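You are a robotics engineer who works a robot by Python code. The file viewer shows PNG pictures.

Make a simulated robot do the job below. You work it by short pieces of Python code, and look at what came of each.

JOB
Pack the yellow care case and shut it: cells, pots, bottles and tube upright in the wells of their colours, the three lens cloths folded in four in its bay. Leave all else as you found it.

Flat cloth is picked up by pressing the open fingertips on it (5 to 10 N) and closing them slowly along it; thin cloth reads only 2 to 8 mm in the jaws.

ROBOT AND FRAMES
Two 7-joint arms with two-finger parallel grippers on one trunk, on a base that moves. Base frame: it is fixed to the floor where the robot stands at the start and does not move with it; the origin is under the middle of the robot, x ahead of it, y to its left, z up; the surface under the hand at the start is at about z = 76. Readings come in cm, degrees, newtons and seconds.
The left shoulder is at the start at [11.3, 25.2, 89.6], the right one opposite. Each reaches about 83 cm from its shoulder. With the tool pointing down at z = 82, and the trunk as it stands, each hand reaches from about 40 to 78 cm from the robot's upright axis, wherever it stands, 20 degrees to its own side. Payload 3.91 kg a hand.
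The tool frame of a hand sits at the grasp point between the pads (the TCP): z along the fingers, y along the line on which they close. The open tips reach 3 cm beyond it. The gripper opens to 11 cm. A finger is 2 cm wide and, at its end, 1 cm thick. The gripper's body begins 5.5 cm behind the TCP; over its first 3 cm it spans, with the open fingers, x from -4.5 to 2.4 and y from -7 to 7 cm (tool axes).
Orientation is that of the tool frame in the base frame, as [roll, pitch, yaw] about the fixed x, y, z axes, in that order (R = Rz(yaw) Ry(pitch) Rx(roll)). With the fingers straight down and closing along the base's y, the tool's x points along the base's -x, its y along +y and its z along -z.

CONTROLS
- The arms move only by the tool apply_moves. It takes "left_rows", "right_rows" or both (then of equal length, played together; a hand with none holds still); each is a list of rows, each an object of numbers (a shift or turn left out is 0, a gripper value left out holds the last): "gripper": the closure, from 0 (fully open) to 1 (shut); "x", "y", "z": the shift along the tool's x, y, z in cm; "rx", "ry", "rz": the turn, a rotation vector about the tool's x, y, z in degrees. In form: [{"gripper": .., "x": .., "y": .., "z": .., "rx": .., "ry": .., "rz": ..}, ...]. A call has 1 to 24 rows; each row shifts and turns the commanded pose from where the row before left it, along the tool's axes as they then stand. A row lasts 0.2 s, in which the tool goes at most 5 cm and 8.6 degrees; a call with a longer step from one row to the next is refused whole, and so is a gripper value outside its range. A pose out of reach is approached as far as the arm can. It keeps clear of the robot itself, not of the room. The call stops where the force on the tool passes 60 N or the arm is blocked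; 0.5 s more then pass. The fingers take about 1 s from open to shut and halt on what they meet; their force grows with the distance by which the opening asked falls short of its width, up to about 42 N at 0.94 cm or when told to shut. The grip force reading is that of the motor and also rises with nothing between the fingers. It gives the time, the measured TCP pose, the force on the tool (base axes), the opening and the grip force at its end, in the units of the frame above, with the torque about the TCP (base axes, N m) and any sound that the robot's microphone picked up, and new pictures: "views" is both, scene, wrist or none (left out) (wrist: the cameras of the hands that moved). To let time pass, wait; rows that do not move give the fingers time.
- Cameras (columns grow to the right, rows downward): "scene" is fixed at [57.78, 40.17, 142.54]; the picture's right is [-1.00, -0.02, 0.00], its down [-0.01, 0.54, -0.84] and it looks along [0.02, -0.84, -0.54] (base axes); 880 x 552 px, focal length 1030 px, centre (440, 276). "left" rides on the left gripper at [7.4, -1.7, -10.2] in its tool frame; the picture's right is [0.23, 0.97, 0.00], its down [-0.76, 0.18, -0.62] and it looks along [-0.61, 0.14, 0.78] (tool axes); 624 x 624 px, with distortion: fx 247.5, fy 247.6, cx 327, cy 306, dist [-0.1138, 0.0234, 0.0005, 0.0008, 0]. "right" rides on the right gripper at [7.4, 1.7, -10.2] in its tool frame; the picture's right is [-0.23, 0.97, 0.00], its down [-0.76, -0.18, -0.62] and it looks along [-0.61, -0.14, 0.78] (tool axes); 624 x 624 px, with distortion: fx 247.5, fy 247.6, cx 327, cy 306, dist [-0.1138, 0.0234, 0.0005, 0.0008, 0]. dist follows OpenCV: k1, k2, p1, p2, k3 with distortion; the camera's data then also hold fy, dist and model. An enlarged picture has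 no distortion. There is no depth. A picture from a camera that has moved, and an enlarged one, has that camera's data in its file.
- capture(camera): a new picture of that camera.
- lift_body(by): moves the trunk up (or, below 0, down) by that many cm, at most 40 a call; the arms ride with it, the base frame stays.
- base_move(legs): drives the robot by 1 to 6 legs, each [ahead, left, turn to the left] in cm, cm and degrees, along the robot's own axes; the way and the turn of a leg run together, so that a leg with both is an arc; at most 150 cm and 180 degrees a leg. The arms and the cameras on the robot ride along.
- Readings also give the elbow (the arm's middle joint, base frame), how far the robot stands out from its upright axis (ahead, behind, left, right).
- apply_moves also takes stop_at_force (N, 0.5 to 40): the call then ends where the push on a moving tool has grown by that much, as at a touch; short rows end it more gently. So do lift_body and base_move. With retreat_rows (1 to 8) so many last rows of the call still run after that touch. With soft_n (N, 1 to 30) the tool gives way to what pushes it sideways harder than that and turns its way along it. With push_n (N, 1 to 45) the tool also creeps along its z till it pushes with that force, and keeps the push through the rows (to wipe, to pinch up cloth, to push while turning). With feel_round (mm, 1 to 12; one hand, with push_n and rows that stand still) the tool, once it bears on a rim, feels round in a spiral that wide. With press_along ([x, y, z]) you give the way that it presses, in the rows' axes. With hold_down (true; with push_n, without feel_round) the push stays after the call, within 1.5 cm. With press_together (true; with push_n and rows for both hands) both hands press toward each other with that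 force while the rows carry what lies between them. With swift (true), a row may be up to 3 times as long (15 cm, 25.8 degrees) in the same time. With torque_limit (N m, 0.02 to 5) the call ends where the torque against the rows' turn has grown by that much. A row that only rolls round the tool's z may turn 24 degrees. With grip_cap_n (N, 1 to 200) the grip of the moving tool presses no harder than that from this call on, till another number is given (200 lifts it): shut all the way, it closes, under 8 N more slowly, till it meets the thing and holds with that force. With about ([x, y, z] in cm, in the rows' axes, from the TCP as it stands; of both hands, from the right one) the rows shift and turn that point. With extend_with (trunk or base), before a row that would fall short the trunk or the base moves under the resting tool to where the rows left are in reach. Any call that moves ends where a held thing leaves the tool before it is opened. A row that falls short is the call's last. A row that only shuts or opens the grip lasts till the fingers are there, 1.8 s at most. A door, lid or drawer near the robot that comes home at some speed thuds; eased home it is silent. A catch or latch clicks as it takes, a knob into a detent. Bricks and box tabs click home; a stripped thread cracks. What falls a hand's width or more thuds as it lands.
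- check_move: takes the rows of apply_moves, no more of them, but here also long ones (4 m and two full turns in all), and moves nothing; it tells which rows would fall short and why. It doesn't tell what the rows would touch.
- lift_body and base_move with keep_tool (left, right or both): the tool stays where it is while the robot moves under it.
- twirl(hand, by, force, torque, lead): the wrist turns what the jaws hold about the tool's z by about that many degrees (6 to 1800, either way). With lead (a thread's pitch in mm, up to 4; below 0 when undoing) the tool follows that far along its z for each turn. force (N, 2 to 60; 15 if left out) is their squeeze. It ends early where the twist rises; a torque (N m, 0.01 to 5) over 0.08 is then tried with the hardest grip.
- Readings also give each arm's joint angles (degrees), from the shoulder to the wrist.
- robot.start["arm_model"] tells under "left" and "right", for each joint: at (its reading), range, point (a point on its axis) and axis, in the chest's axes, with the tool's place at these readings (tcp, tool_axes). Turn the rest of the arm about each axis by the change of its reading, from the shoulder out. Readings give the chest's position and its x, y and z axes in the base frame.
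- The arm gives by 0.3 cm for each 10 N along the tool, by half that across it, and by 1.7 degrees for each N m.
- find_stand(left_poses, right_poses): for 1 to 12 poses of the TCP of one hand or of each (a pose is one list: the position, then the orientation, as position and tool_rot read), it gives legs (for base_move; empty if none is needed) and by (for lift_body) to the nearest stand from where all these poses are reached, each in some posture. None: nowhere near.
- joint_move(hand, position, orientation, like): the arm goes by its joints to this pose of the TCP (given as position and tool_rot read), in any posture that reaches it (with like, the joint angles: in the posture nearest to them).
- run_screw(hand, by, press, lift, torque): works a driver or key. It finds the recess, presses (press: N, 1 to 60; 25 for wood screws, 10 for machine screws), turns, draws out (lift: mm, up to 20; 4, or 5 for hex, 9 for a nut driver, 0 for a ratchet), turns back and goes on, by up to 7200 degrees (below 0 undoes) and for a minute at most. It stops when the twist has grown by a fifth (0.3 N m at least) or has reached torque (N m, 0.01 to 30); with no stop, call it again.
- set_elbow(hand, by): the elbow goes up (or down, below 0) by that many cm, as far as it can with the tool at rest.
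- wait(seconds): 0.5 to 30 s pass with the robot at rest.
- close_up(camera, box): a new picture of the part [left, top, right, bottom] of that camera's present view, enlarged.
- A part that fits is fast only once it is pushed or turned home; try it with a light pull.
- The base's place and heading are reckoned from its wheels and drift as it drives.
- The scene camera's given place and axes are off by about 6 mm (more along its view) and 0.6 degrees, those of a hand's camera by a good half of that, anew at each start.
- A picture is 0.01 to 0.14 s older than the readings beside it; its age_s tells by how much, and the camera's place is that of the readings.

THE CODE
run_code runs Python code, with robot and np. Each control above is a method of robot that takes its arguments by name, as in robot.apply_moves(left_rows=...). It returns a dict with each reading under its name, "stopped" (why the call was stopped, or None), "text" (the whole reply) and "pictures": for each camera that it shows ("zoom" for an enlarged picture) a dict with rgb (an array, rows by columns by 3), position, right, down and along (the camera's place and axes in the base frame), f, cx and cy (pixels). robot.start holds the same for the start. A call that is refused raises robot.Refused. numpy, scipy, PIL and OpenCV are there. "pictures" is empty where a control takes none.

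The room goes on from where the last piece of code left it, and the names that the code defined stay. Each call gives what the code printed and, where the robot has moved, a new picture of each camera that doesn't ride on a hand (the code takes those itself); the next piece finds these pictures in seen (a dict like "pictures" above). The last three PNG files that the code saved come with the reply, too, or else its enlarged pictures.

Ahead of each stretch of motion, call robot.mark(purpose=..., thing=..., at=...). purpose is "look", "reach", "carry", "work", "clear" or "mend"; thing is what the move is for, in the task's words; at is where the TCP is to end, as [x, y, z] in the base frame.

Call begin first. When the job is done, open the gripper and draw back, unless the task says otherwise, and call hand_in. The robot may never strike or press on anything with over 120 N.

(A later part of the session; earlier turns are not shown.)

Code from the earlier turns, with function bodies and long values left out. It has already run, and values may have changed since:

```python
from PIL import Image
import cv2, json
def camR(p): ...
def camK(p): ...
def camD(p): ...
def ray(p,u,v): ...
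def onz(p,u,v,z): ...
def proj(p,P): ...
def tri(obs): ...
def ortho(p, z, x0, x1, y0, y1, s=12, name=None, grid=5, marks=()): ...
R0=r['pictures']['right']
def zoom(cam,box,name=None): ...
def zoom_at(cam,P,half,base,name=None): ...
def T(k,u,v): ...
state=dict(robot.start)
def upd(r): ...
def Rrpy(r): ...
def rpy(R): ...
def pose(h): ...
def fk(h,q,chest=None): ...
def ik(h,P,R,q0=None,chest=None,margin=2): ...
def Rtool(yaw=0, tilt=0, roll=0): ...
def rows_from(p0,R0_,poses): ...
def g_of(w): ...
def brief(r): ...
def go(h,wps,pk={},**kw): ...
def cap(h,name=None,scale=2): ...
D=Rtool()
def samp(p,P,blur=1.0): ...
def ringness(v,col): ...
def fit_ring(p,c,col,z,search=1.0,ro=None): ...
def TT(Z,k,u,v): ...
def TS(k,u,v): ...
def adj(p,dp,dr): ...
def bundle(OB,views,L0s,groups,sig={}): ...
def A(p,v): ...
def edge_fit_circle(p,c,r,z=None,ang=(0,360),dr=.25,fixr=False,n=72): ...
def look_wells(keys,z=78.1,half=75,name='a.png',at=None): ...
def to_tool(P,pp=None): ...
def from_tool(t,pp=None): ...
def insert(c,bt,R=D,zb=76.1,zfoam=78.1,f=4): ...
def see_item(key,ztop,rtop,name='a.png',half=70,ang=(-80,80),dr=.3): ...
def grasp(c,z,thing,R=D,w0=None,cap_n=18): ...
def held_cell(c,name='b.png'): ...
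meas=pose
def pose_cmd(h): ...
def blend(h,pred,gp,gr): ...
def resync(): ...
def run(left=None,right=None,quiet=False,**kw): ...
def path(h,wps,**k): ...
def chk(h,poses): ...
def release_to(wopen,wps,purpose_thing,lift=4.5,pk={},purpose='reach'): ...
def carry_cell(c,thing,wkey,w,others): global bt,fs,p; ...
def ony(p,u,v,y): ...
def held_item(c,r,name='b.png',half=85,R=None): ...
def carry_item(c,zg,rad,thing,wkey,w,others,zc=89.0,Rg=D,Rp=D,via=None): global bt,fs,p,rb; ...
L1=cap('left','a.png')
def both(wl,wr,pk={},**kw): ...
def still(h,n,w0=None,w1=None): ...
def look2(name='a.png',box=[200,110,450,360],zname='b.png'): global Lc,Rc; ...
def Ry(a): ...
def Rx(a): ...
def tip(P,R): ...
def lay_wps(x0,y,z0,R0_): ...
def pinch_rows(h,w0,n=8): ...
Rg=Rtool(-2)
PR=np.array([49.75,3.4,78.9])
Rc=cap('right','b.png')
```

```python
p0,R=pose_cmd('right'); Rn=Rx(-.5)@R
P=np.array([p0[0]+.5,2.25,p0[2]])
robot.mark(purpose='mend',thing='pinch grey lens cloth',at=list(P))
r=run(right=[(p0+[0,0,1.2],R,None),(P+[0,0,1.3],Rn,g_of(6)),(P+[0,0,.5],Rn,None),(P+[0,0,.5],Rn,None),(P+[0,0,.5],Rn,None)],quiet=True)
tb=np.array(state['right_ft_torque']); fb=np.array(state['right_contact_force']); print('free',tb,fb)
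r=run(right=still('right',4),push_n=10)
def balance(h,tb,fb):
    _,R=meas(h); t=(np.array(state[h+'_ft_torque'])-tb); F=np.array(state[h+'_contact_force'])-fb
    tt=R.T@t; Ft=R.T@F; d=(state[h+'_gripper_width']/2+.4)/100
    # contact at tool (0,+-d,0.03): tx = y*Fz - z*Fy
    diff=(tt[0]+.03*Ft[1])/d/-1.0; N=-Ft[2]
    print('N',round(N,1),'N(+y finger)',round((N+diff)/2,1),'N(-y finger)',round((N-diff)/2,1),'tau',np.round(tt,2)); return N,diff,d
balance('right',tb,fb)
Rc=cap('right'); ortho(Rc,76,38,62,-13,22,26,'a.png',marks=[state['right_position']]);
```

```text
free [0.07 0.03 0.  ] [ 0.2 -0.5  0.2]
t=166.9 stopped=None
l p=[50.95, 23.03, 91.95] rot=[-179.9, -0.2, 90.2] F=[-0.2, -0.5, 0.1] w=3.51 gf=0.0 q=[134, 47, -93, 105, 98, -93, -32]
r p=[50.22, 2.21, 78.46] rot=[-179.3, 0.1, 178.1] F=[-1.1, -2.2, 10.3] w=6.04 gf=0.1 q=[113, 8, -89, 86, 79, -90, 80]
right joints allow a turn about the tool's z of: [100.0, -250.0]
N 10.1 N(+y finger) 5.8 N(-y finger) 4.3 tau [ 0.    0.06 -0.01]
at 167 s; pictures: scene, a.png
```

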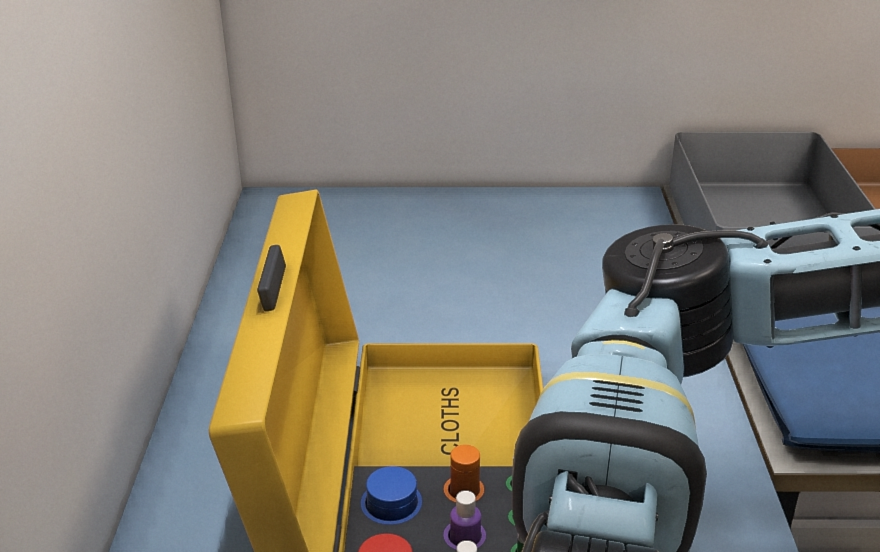

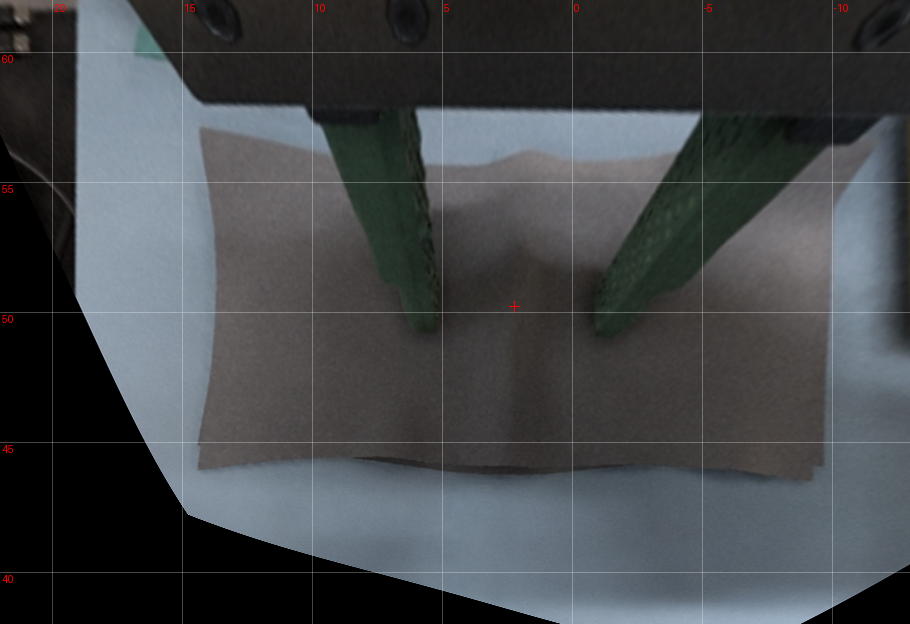

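```python
r=run(right=still('right',2,6,3.0),push_n=10)
balance('right',tb,fb)
Rc=cap('right','b.png'); ortho(Rc,76,38,62,-13,22,26,'a.png',marks=[state['right_position']]);
```

```text
t=168.7 stopped=None
l p=[50.95, 23.05, 91.97] rot=[-179.9, -0.1, 90.2] F=[-0.2, -0.5, 0.1] w=3.51 gf=0.0 q=[134, 47, -93, 105, 98, -93, -32]
r p=[50.24, 2.21, 78.46] rot=[-179.5, 0.3, 178.1] F=[0.0, -0.6, 9.9] w=2.77 gf=0.1 q=[112, 8, -89, 86, 79, -89, 80]
right joints allow a turn about the tool's z of: [100.0, -250.0]
N 9.7 N(+y finger) 3.2 N(-y finger) 6.5 tau [0.06 0.09 0.01]
at 169 s; pictures: scene, b.png, a.png
```

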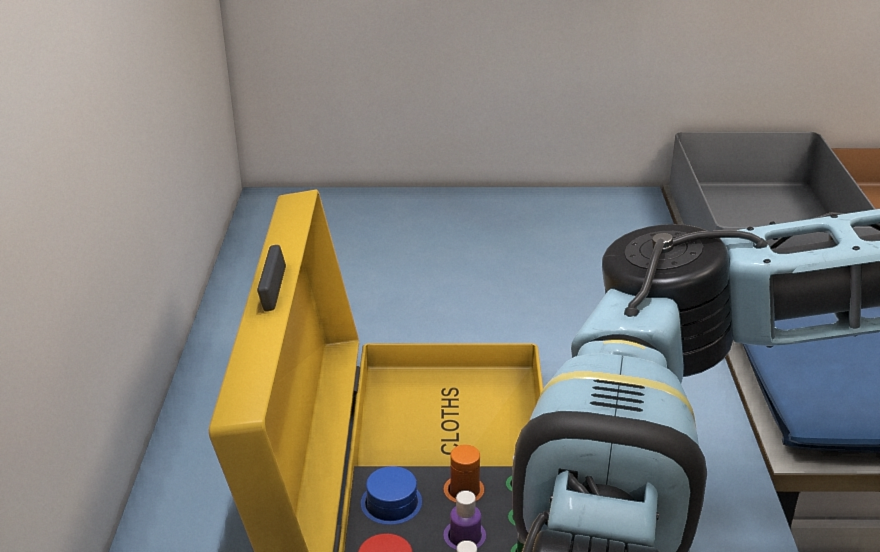

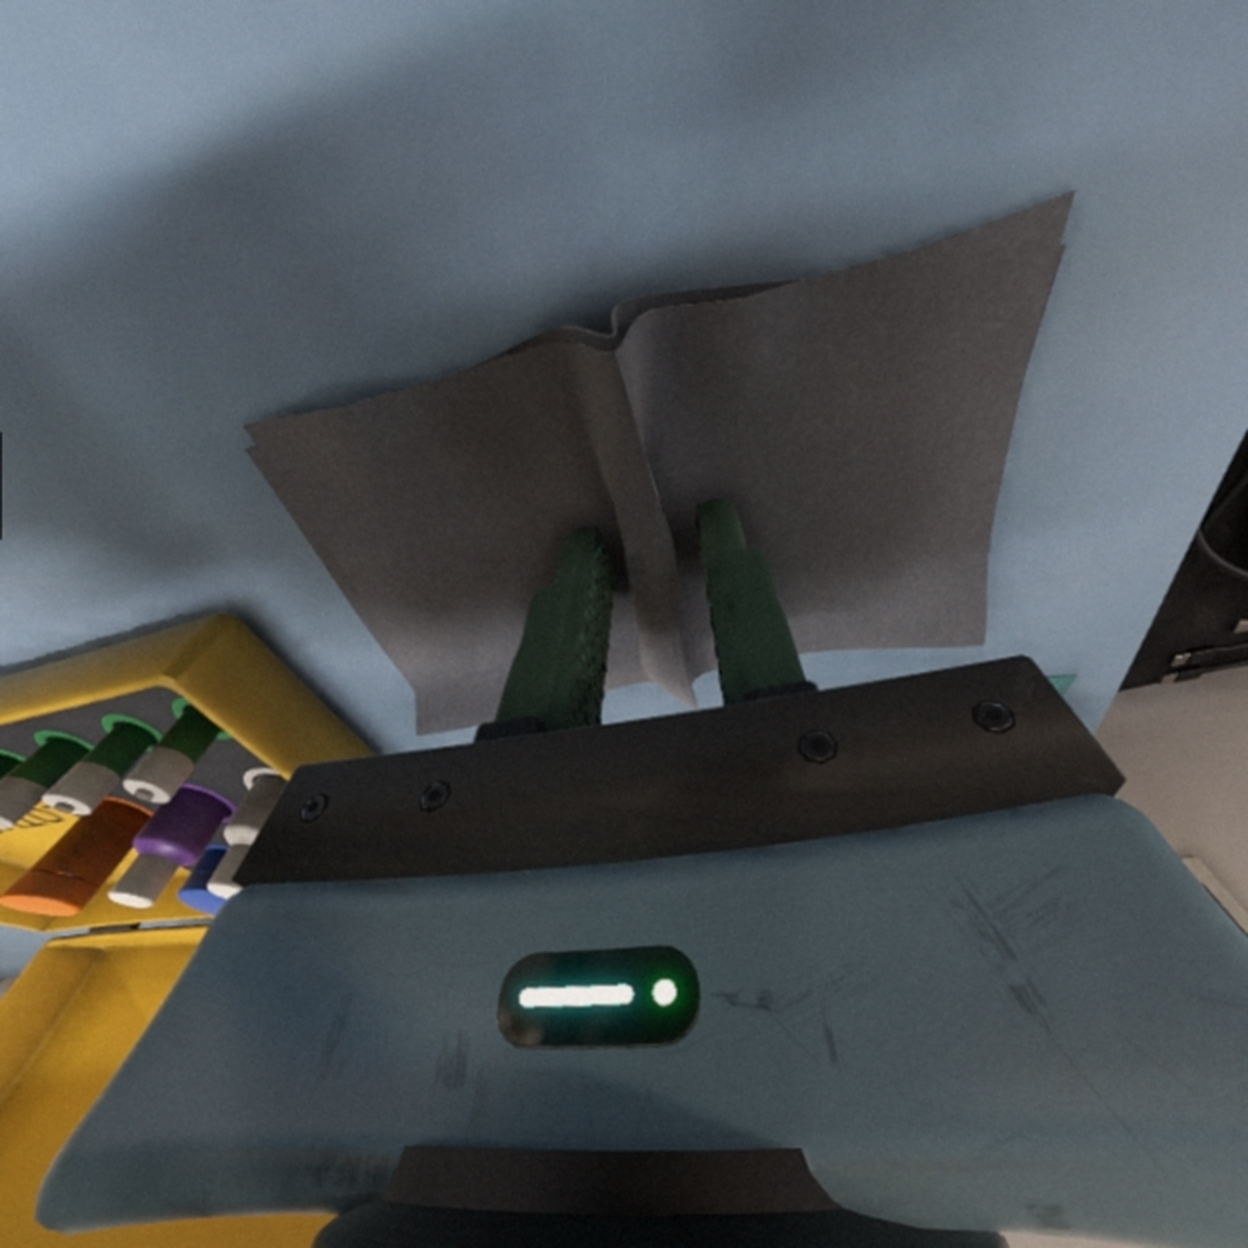

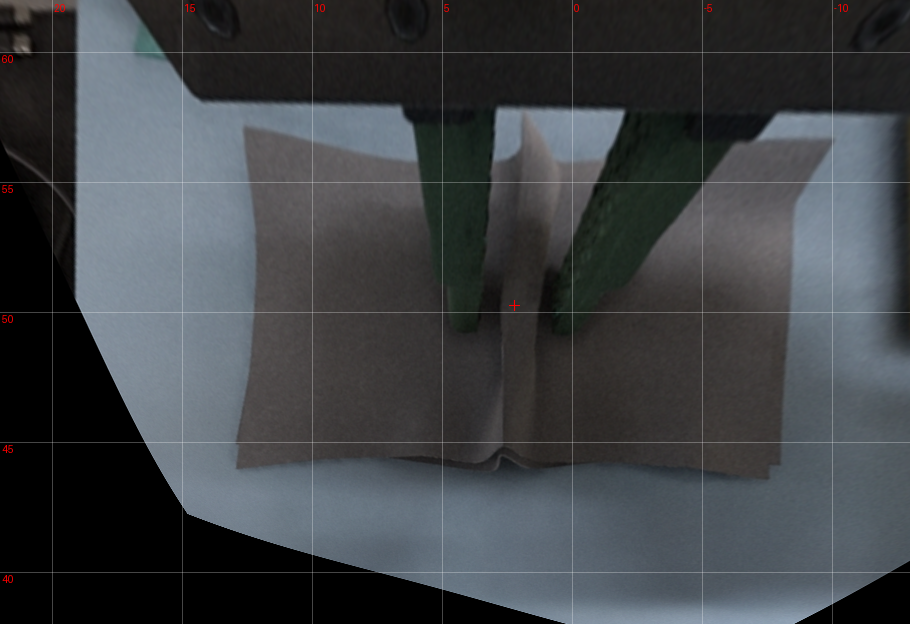

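```python
r=run(right=still('right',2,3.0,0),push_n=10,grip_cap_n=25)
Rc=cap('right'); ortho(Rc,76,38,62,-13,22,26,'c.png',marks=[state['right_position']]);
if state['right_gripper_width']>.3:
    p0,R=pose_cmd('right')
    robot.mark(purpose='carry',thing='grey lens cloth',at=[57.5,-43,80.5])
    go('right',[(p0+[0,0,13],D)],pk=dict(vmax=2))
    look2(box=[170,90,490,410])
```

```text
t=170.5 stopped=None
l p=[50.95, 23.05, 91.97] rot=[-179.9, -0.1, 90.2] F=[-0.1, -0.6, 0.0] w=3.51 gf=0.1 q=[134, 47, -93, 105, 98, -93, -32]
r p=[50.32, 2.29, 78.49] rot=[-179.6, 0.0, 178.1] F=[-0.5, -0.1, 9.7] w=1.11 gf=24.0 q=[112, 8, -88, 85, 79, -90, 79]
right joints allow a turn about the tool's z of: [100.0, -250.0]
t=172.6 stopped=None
l p=[51.0, 23.05, 91.94] rot=[-179.9, -0.1, 90.2] F=[-0.2, -0.6, 0.0] w=3.51 gf=0.1 q=[134, 47, -93, 105, 98, -93, -32]
r p=[50.24, 2.19, 91.0] rot=[-180.0, -0.3, 179.9] F=[0.3, -0.5, 0.0] w=1.0 gf=23.5 q=[123, 8, -80, 86, 89, -100, 79]
right joints allow a turn about the tool's z of: [90.0, -250.0]
at 175 s; pictures: scene, c.png, a.png, b.png
```

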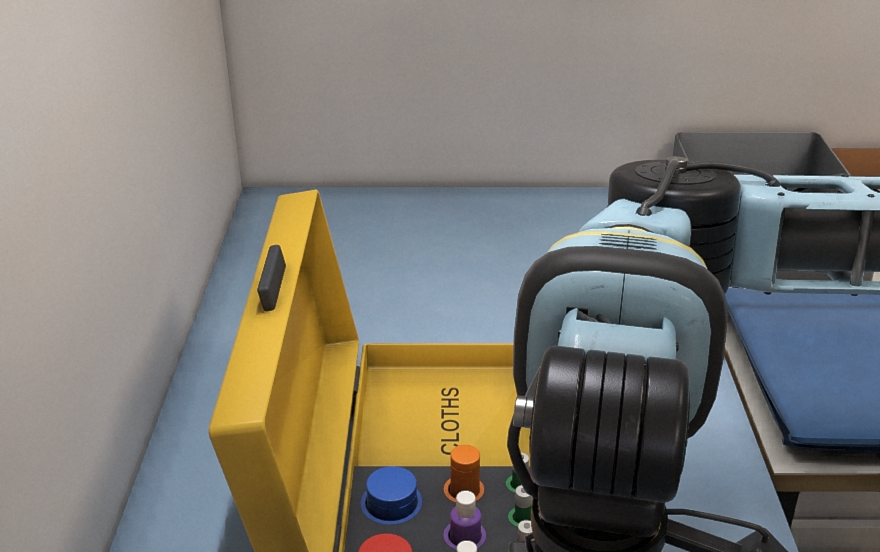

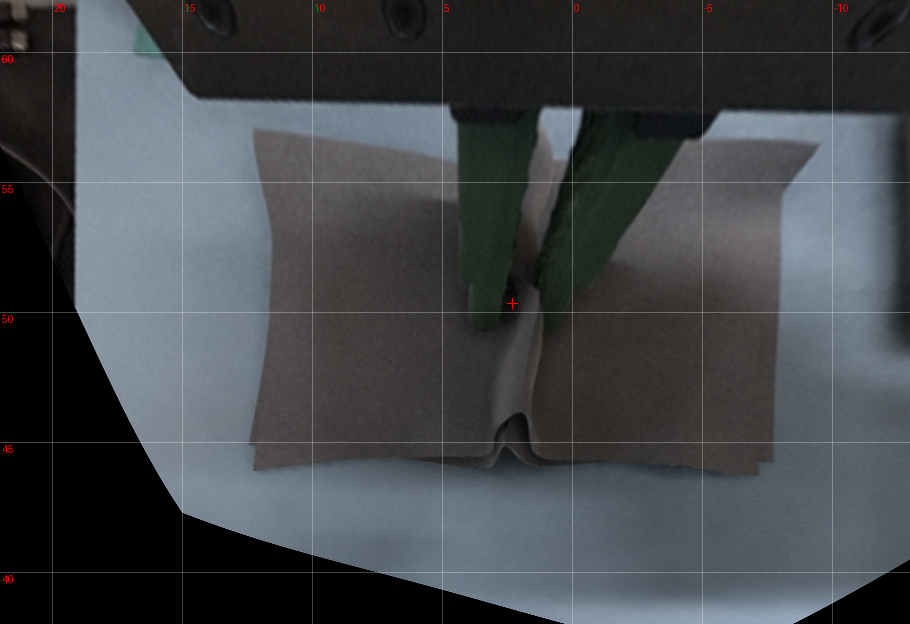

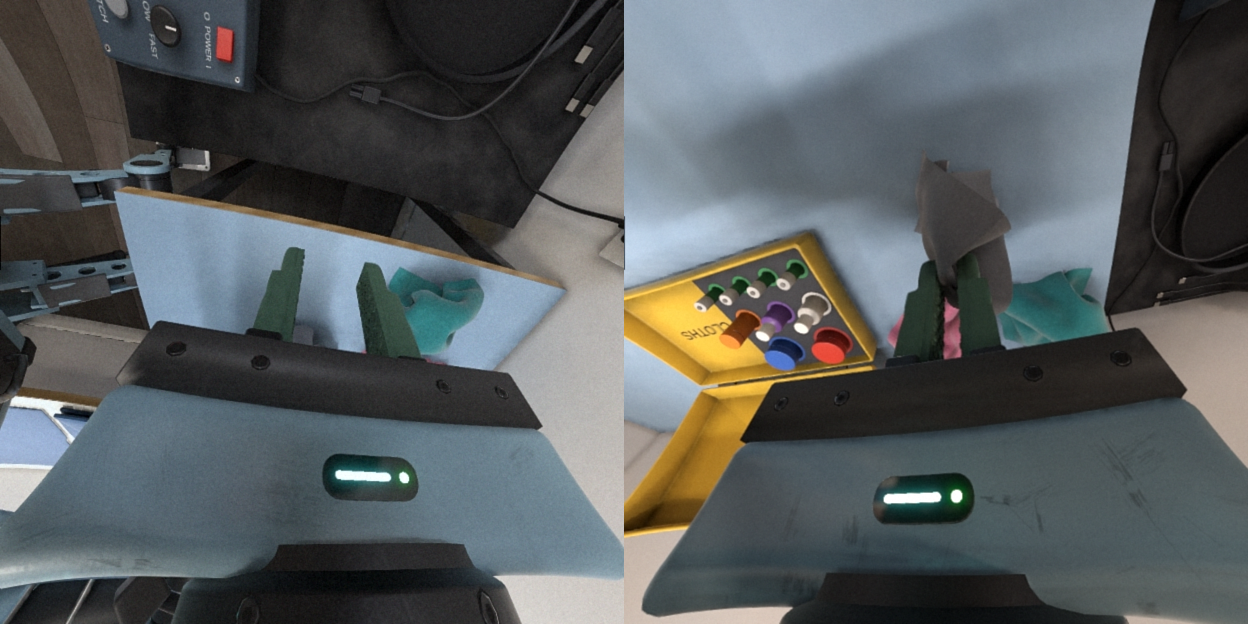

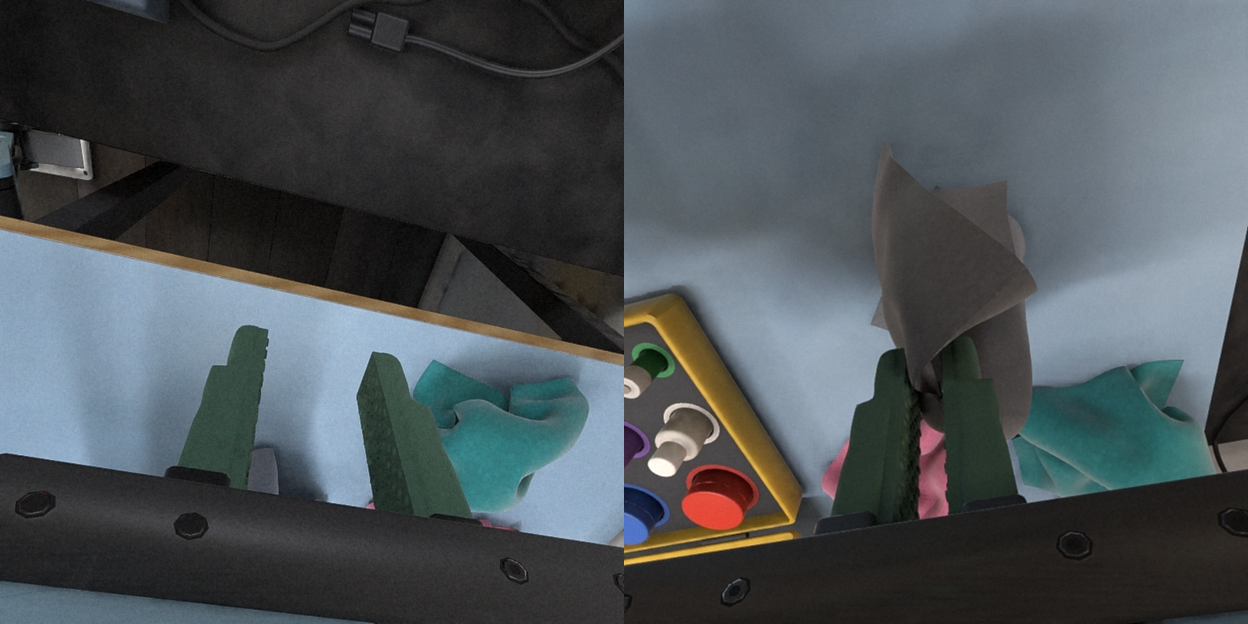

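```python
wp=[([51,-2,98],D),([57.6,-38,98],D),([57.6,-38.5,93.5],D)]
print(chk('right',wp))
r=go('right',wp,pk=dict(vmax=3))
Rc=cap('right')
zs=zoom('scene',[330,200,620,470],'a.png')
zr=zoom('right',[200,90,460,350],'b.png')
```

```text
every row is in reach
t=178.9 stopped=None
l p=[51.0, 23.05, 91.94] rot=[-179.9, -0.1, 90.2] F=[-0.5, -0.7, -0.1] w=3.51 gf=0.0 q=[134, 47, -93, 105, 98, -93, -32]
r p=[57.57, -38.63, 93.2] rot=[180.0, 0.0, 179.8] F=[0.1, -0.4, 0.2] w=1.0 gf=23.6 q=[128, 54, -84, 83, 91, -100, 29]
right joints allow a turn about the tool's z of: [140.0, -200.0]
at 179 s; pictures: scene, a.png, b.png
```

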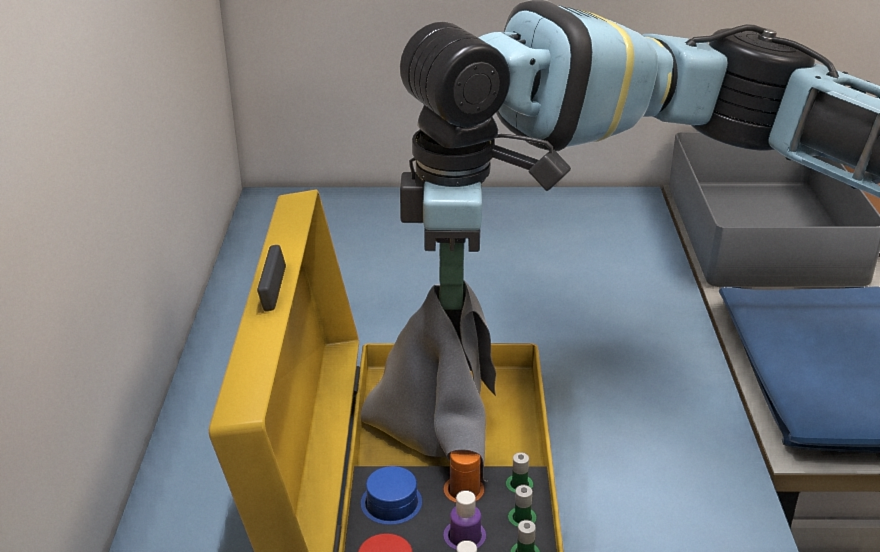

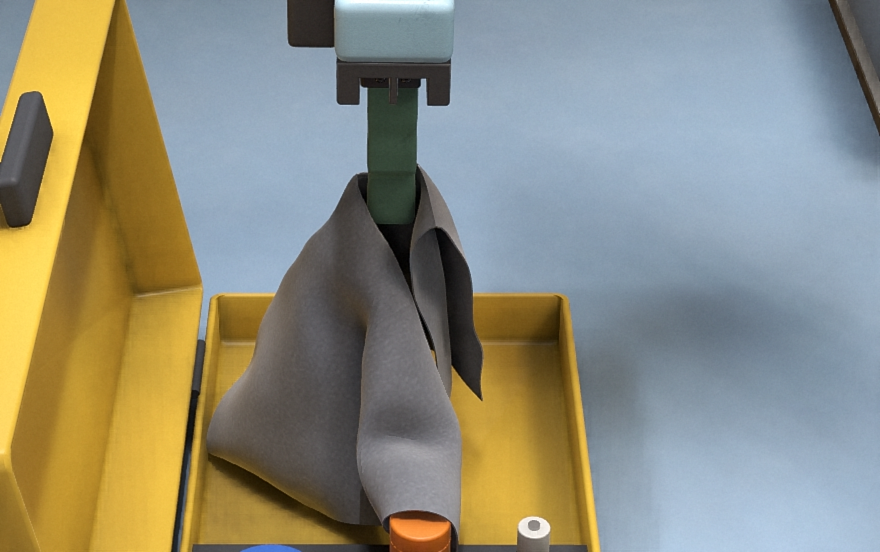

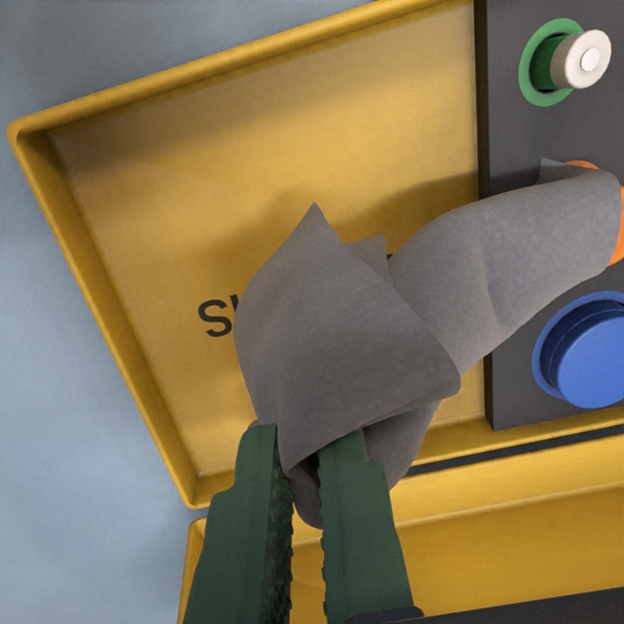

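```python
zs=zoom('scene',[380,410,560,523],'a.png')
zr=zoom('right',[380,110,520,250],'b.png')
zr=zoom('right',[280,230,390,340],'c.png')
```

```text
at 179 s; pictures: a.png, b.png, c.png
```

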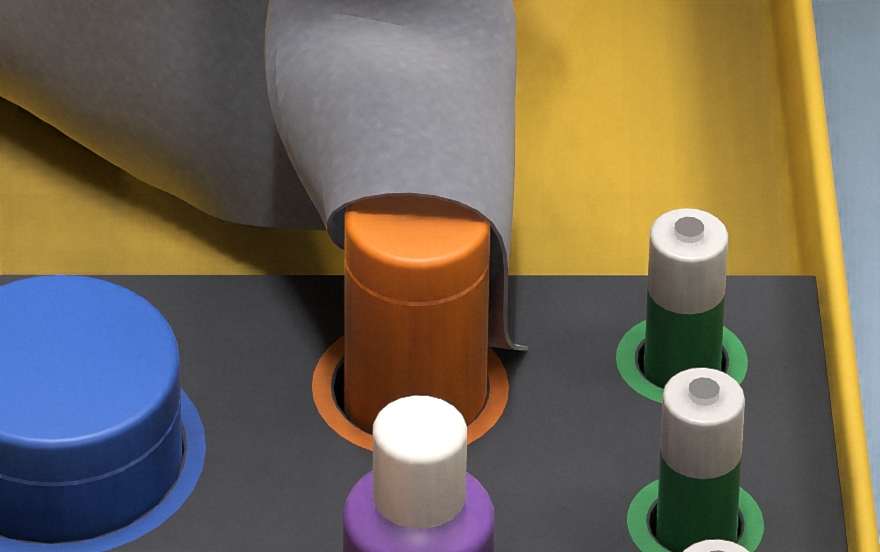

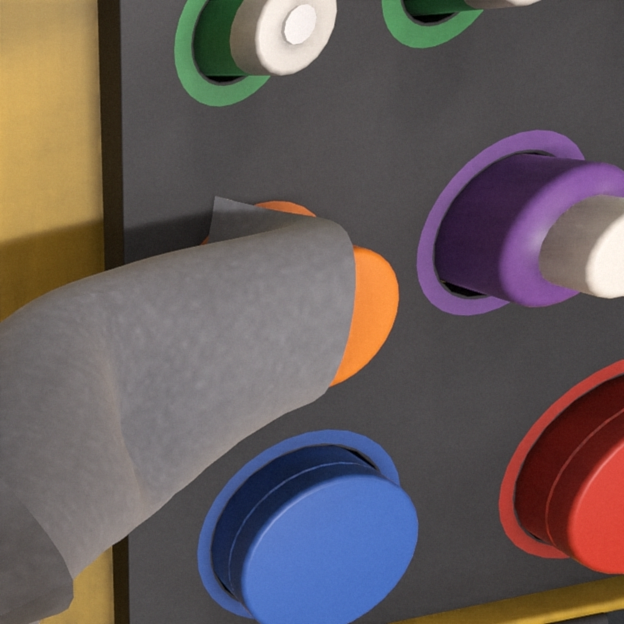

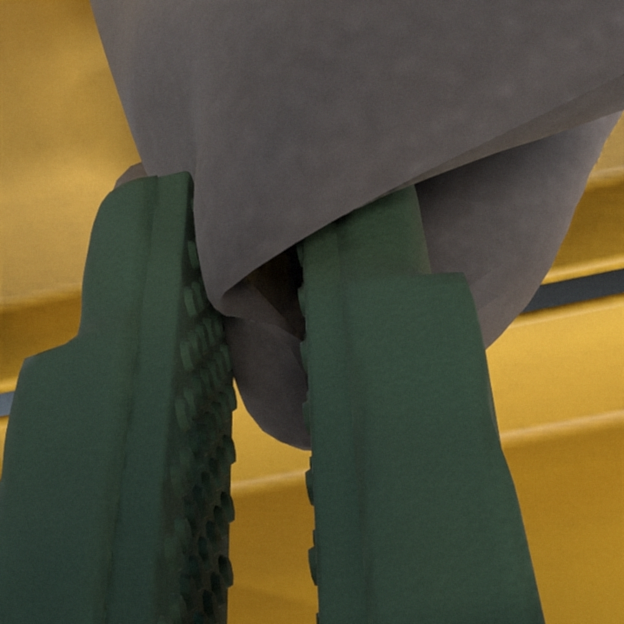

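```python
R10=Rtool(0,10)
wp=[([57.3,-36,107],R10),([55,3,107],R10),([56,3.5,102],R10)]
print(chk('right',wp))
robot.mark(purpose='mend',thing='grey lens cloth came unfolded',at=[39,3.5,80])
r=go('right',wp[:1],pk=dict(vmax=2.5))
zs=zoom('scene',[250,100,700,552],'a.png')
zr=zoom('right',[170,60,490,380],'b.png')
```

```text
every row is in reach
t=181.4 stopped=None
l p=[51.0, 23.05, 91.94] rot=[-179.9, -0.1, 90.2] F=[-0.5, -0.6, 0.3] w=3.51 gf=0.0 q=[134, 47, -93, 105, 98, -93, -32]
r p=[57.2, -35.99, 106.82] rot=[-179.9, 10.0, -179.8] F=[0.6, -0.7, 0.2] w=1.0 gf=23.2 q=[140, 52, -78, 84, 92, -108, 33]
right joints allow a turn about the tool's z of: [140.0, -200.0]
at 183 s; pictures: scene, a.png, b.png
```

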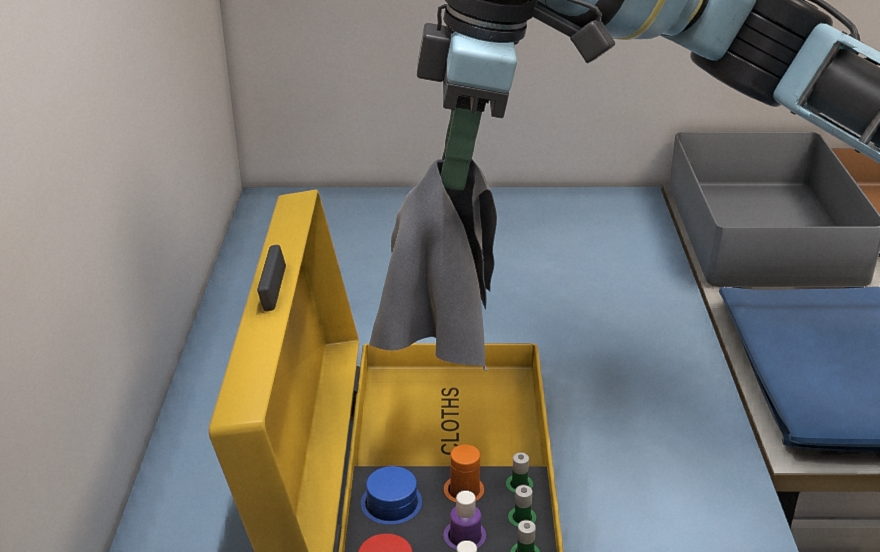

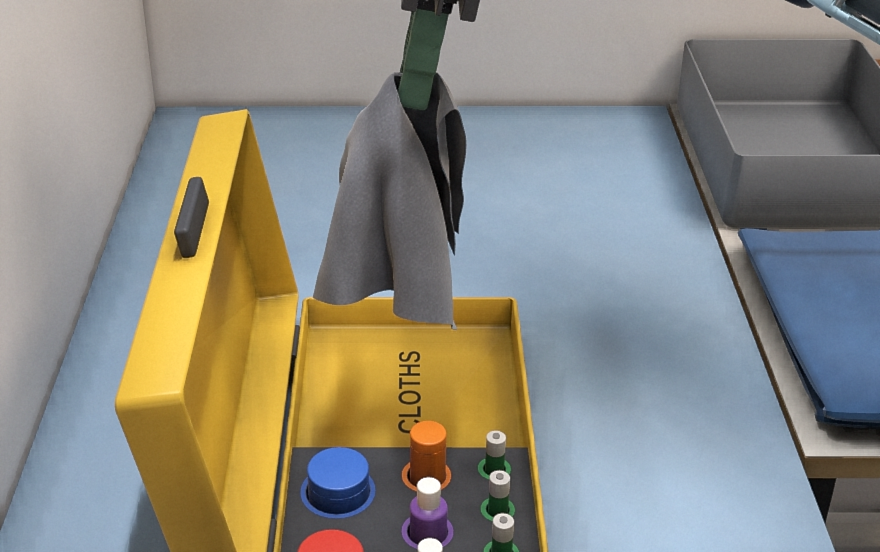

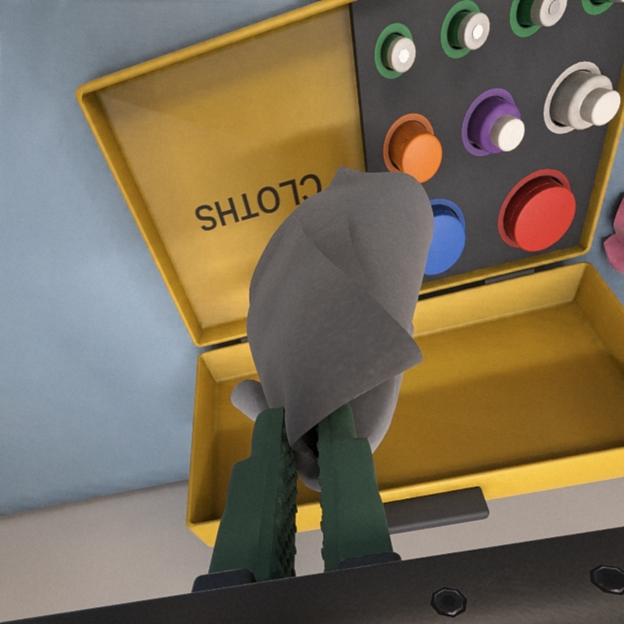

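```python
Lc=cap('left'); Rc=cap('right')
a=zoom('left',[0,60,260,320]); b=zoom('scene',[740,440,880,552])
Image.fromarray(np.hstack([cv2.resize(Rc['rgb'],(624,624)),a['rgb']])).save('a.png')
Image.fromarray(b['rgb']).save('b.png')
im=np.vstack([R0['rgb'][:130,330:624],L1['rgb'][:130,200:494]]); Image.fromarray(im).resize((294*4,260*4),Image.LANCZOS).save('c.png')
print(state['stands out'])
```

```text
[60.0, 31.0, 54.0, 56.0]
at 183 s; pictures: a.png, b.png, c.png
```

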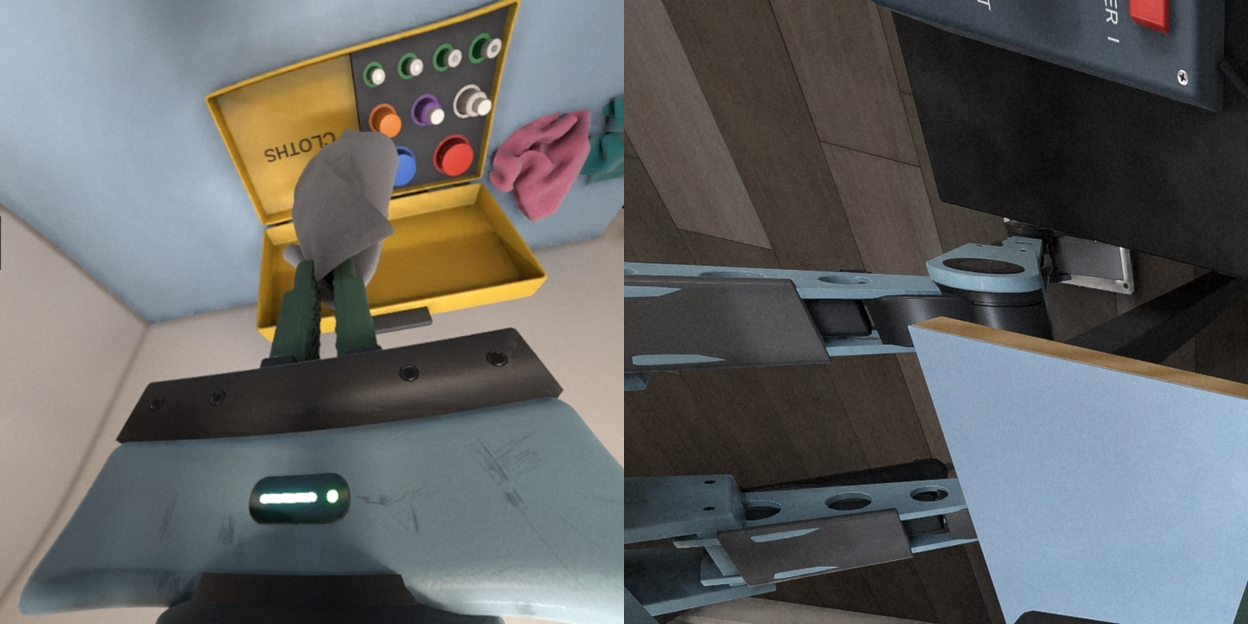

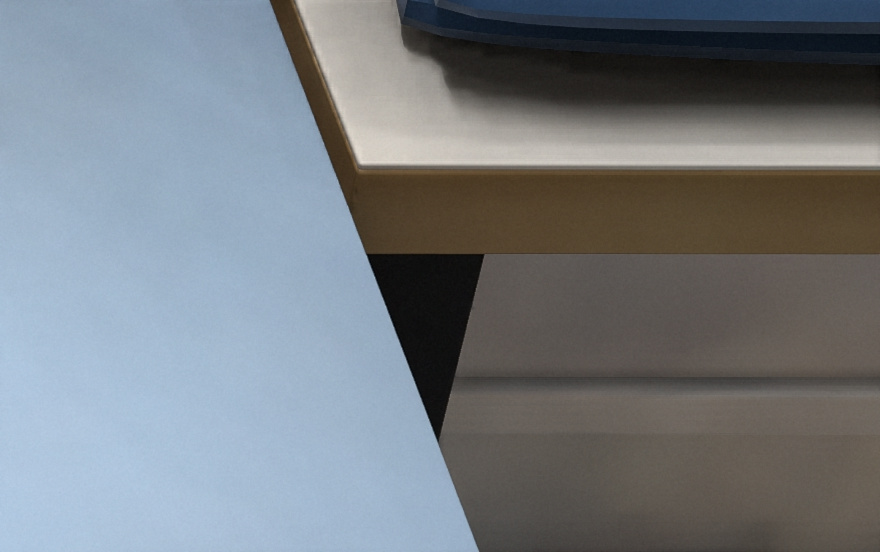

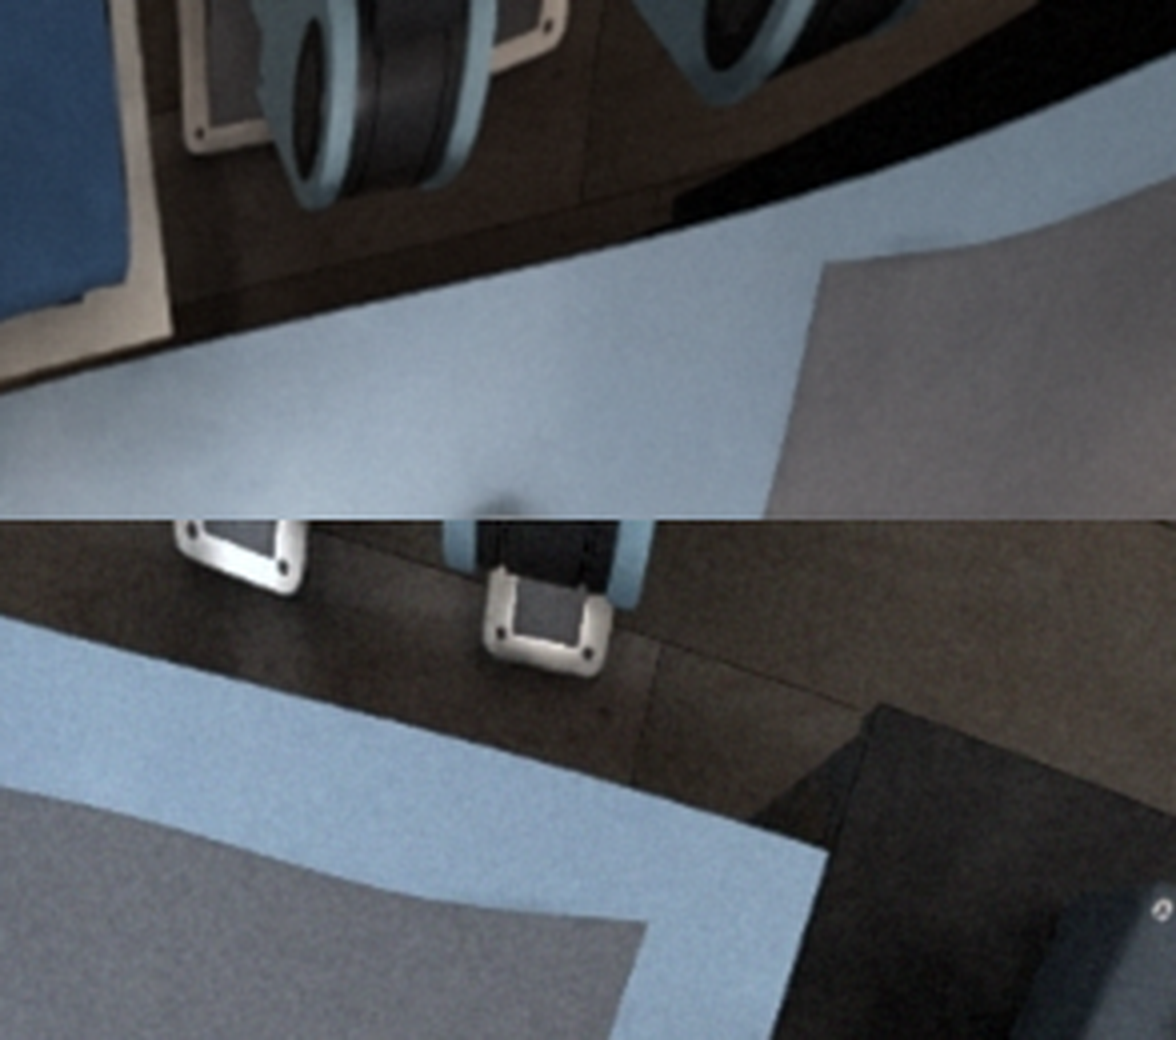

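```python
print('right toe',onz(R0,377.5,37.5,3),'right knee',onz(R0,420,45,35),onz(R0,420,45,45),'left toe',onz(L1,337,38,3))
wp=[([55,3,107],R10),([56,3.5,101],R10),([53,3.5,95.5],Rtool(0,8)),([36.5,3.5,80.5],D)]
print(chk('right',wp))
robot.mark(purpose='mend',thing='grey lens cloth came unfolded',at=[36.5,3.5,80.5])
n1=path('right',wp[:2],vmax=3.0); 
r=run(right=n1+path('right',wp[2:],vmax=1.8,start=(np.array(wp[1][0],float),R10)))
look2(box=None)
ortho(Rc,76,25,65,-20,25,20,'b.png'); ortho(Lc,76,25,65,-20,25,20,'c.png');
```

```text
right toe [  8.40764337 -15.99393597   3.        ] right knee [ 18.19315888 -11.57166966  35.        ] [ 19.64029973 -14.77419707  45.        ] left toe [ 9.9371753  11.79547629  3.        ]
every row is in reach
t=190.7 stopped=None
l p=[51.0, 23.05, 91.94] rot=[-179.9, -0.1, 90.2] F=[-0.3, -0.3, 0.3] w=3.51 gf=0.0 q=[134, 47, -93, 105, 98, -93, -32]
r p=[36.49, 3.44, 80.28] rot=[-179.8, 0.4, 179.9] F=[0.3, -0.4, 0.6] w=1.0 gf=23.0 q=[122, 8, -98, 112, 86, -83, 105]
right joints allow a turn about the tool's z of: [70.0, -270.0]
at 191 s; pictures: scene, a.png, b.png, c.png
```

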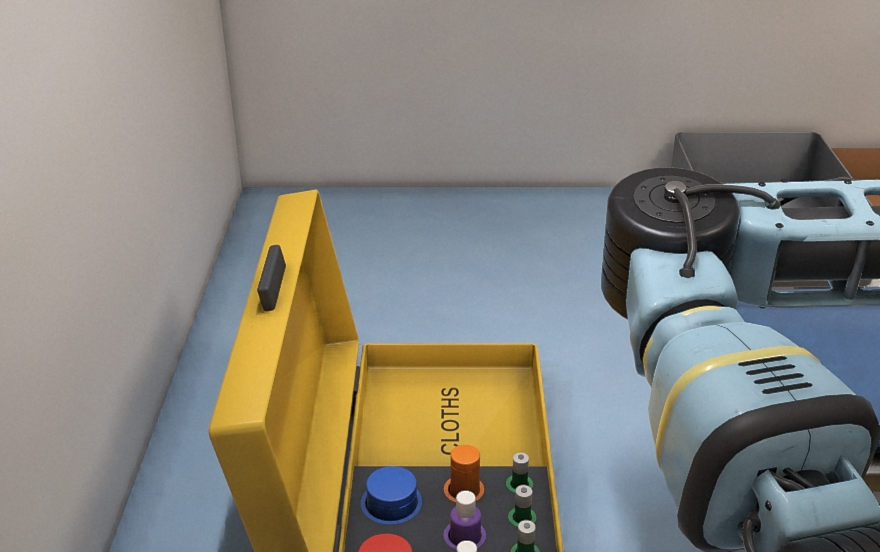

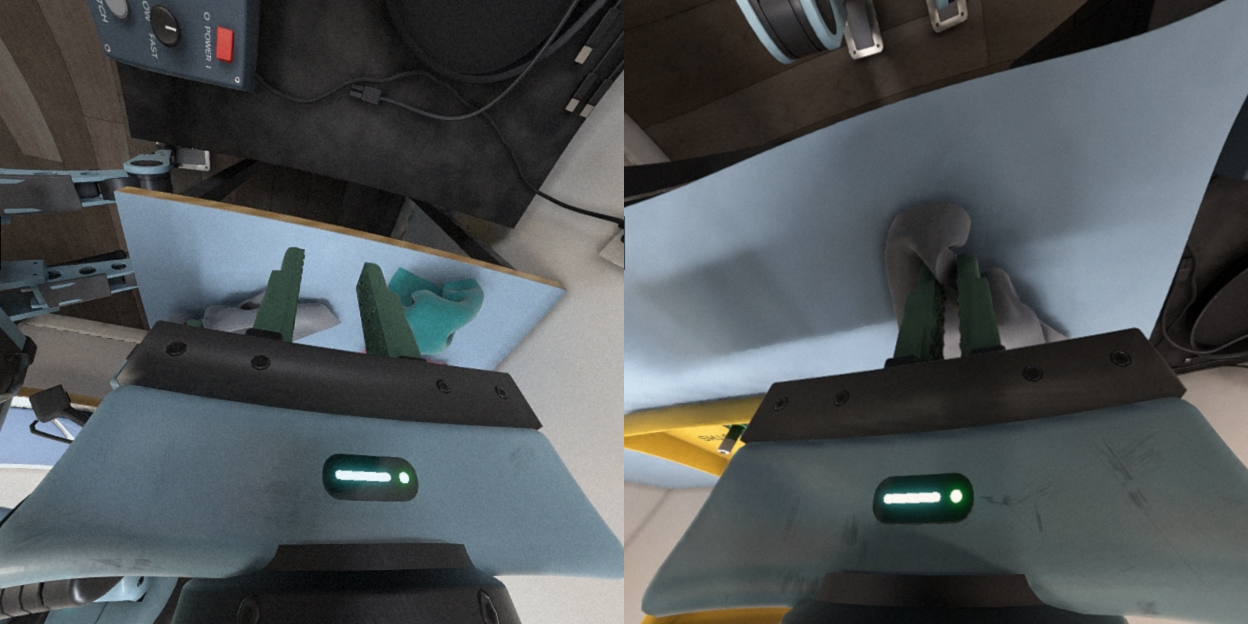

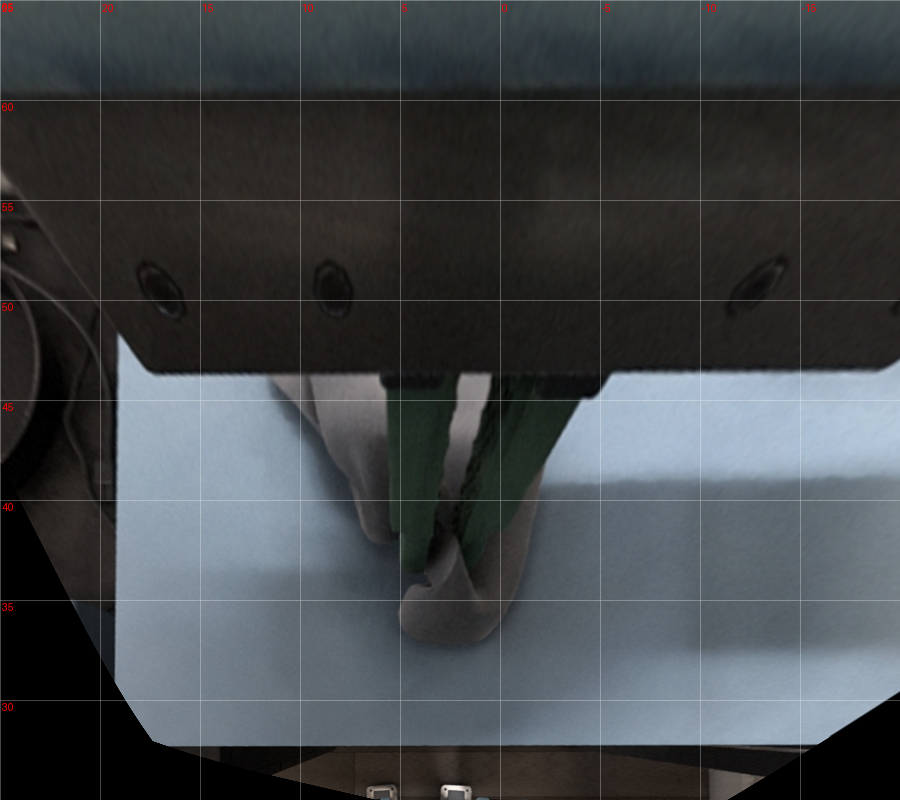

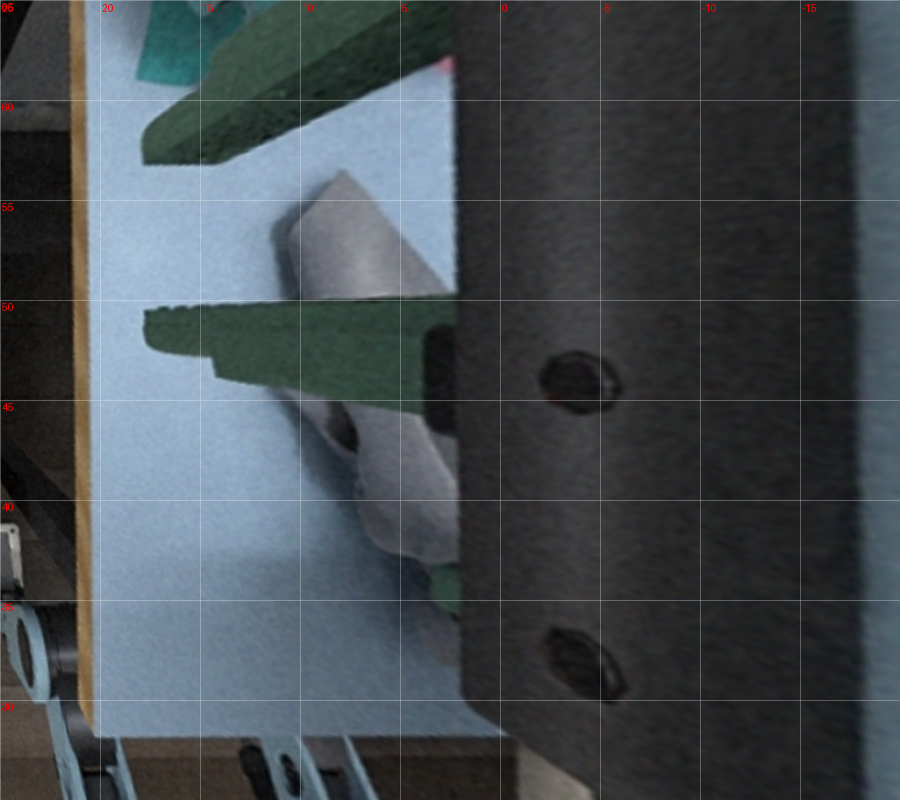

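```python
p0,R=pose_cmd('right')
robot.mark(purpose='clear',thing='grey lens cloth',at=[47,-4,92])
run(right=[(p0+[0,0,.4],R,g_of(2.8)),(p0+[0,0,1.2],R,g_of(4))],quiet=True)
r=go('right',[(p0+[0,0,6],R,6),([47,-4,92],D,9)])
Rc=cap('right')
def topview(h,z,x0,x1,y0,y1,name,s=30,marks=(),raw=None):
    base=cap(h); cs=proj(base,[[x,y,z] for x in(x0,(x0+x1)/2,x1) for y in(y0,(y0+y1)/2,y1)])
    u0,v0=cs.min(0); u1,v1=cs.max(0); half=min(max(u1-u0,v1-v0)/2+4,311); cu,cv_=(u0+u1)/2,(v0+v1)/2
    cu=np.clip(cu,half,624-half); cv_=np.clip(cv_,half,624-half)
    p=zoom(h,[cu-half,cv_-half,cu+half,cv_+half],raw)
    ortho(p,z,x0,x1,y0,y1,s,name,marks=marks); return p
pz=topview('right',76.2,31,60,-9,17,'a.png',s=36,raw='b.png')
```

```text
t=193.5 stopped=None
l p=[51.0, 23.06, 91.94] rot=[-179.9, -0.1, 90.2] F=[-0.1, -0.5, -0.1] w=3.51 gf=0.0 q=[134, 47, -93, 105, 98, -93, -32]
r p=[47.08, -4.0, 91.96] rot=[-179.8, -0.2, -179.8] F=[0.7, -0.5, -0.2] w=9.09 gf=0.1 q=[131, 20, -88, 102, 98, -93, 82]
right joints allow a turn about the tool's z of: [90.0, -250.0]
at 194 s; pictures: scene, b.png, a.png
```

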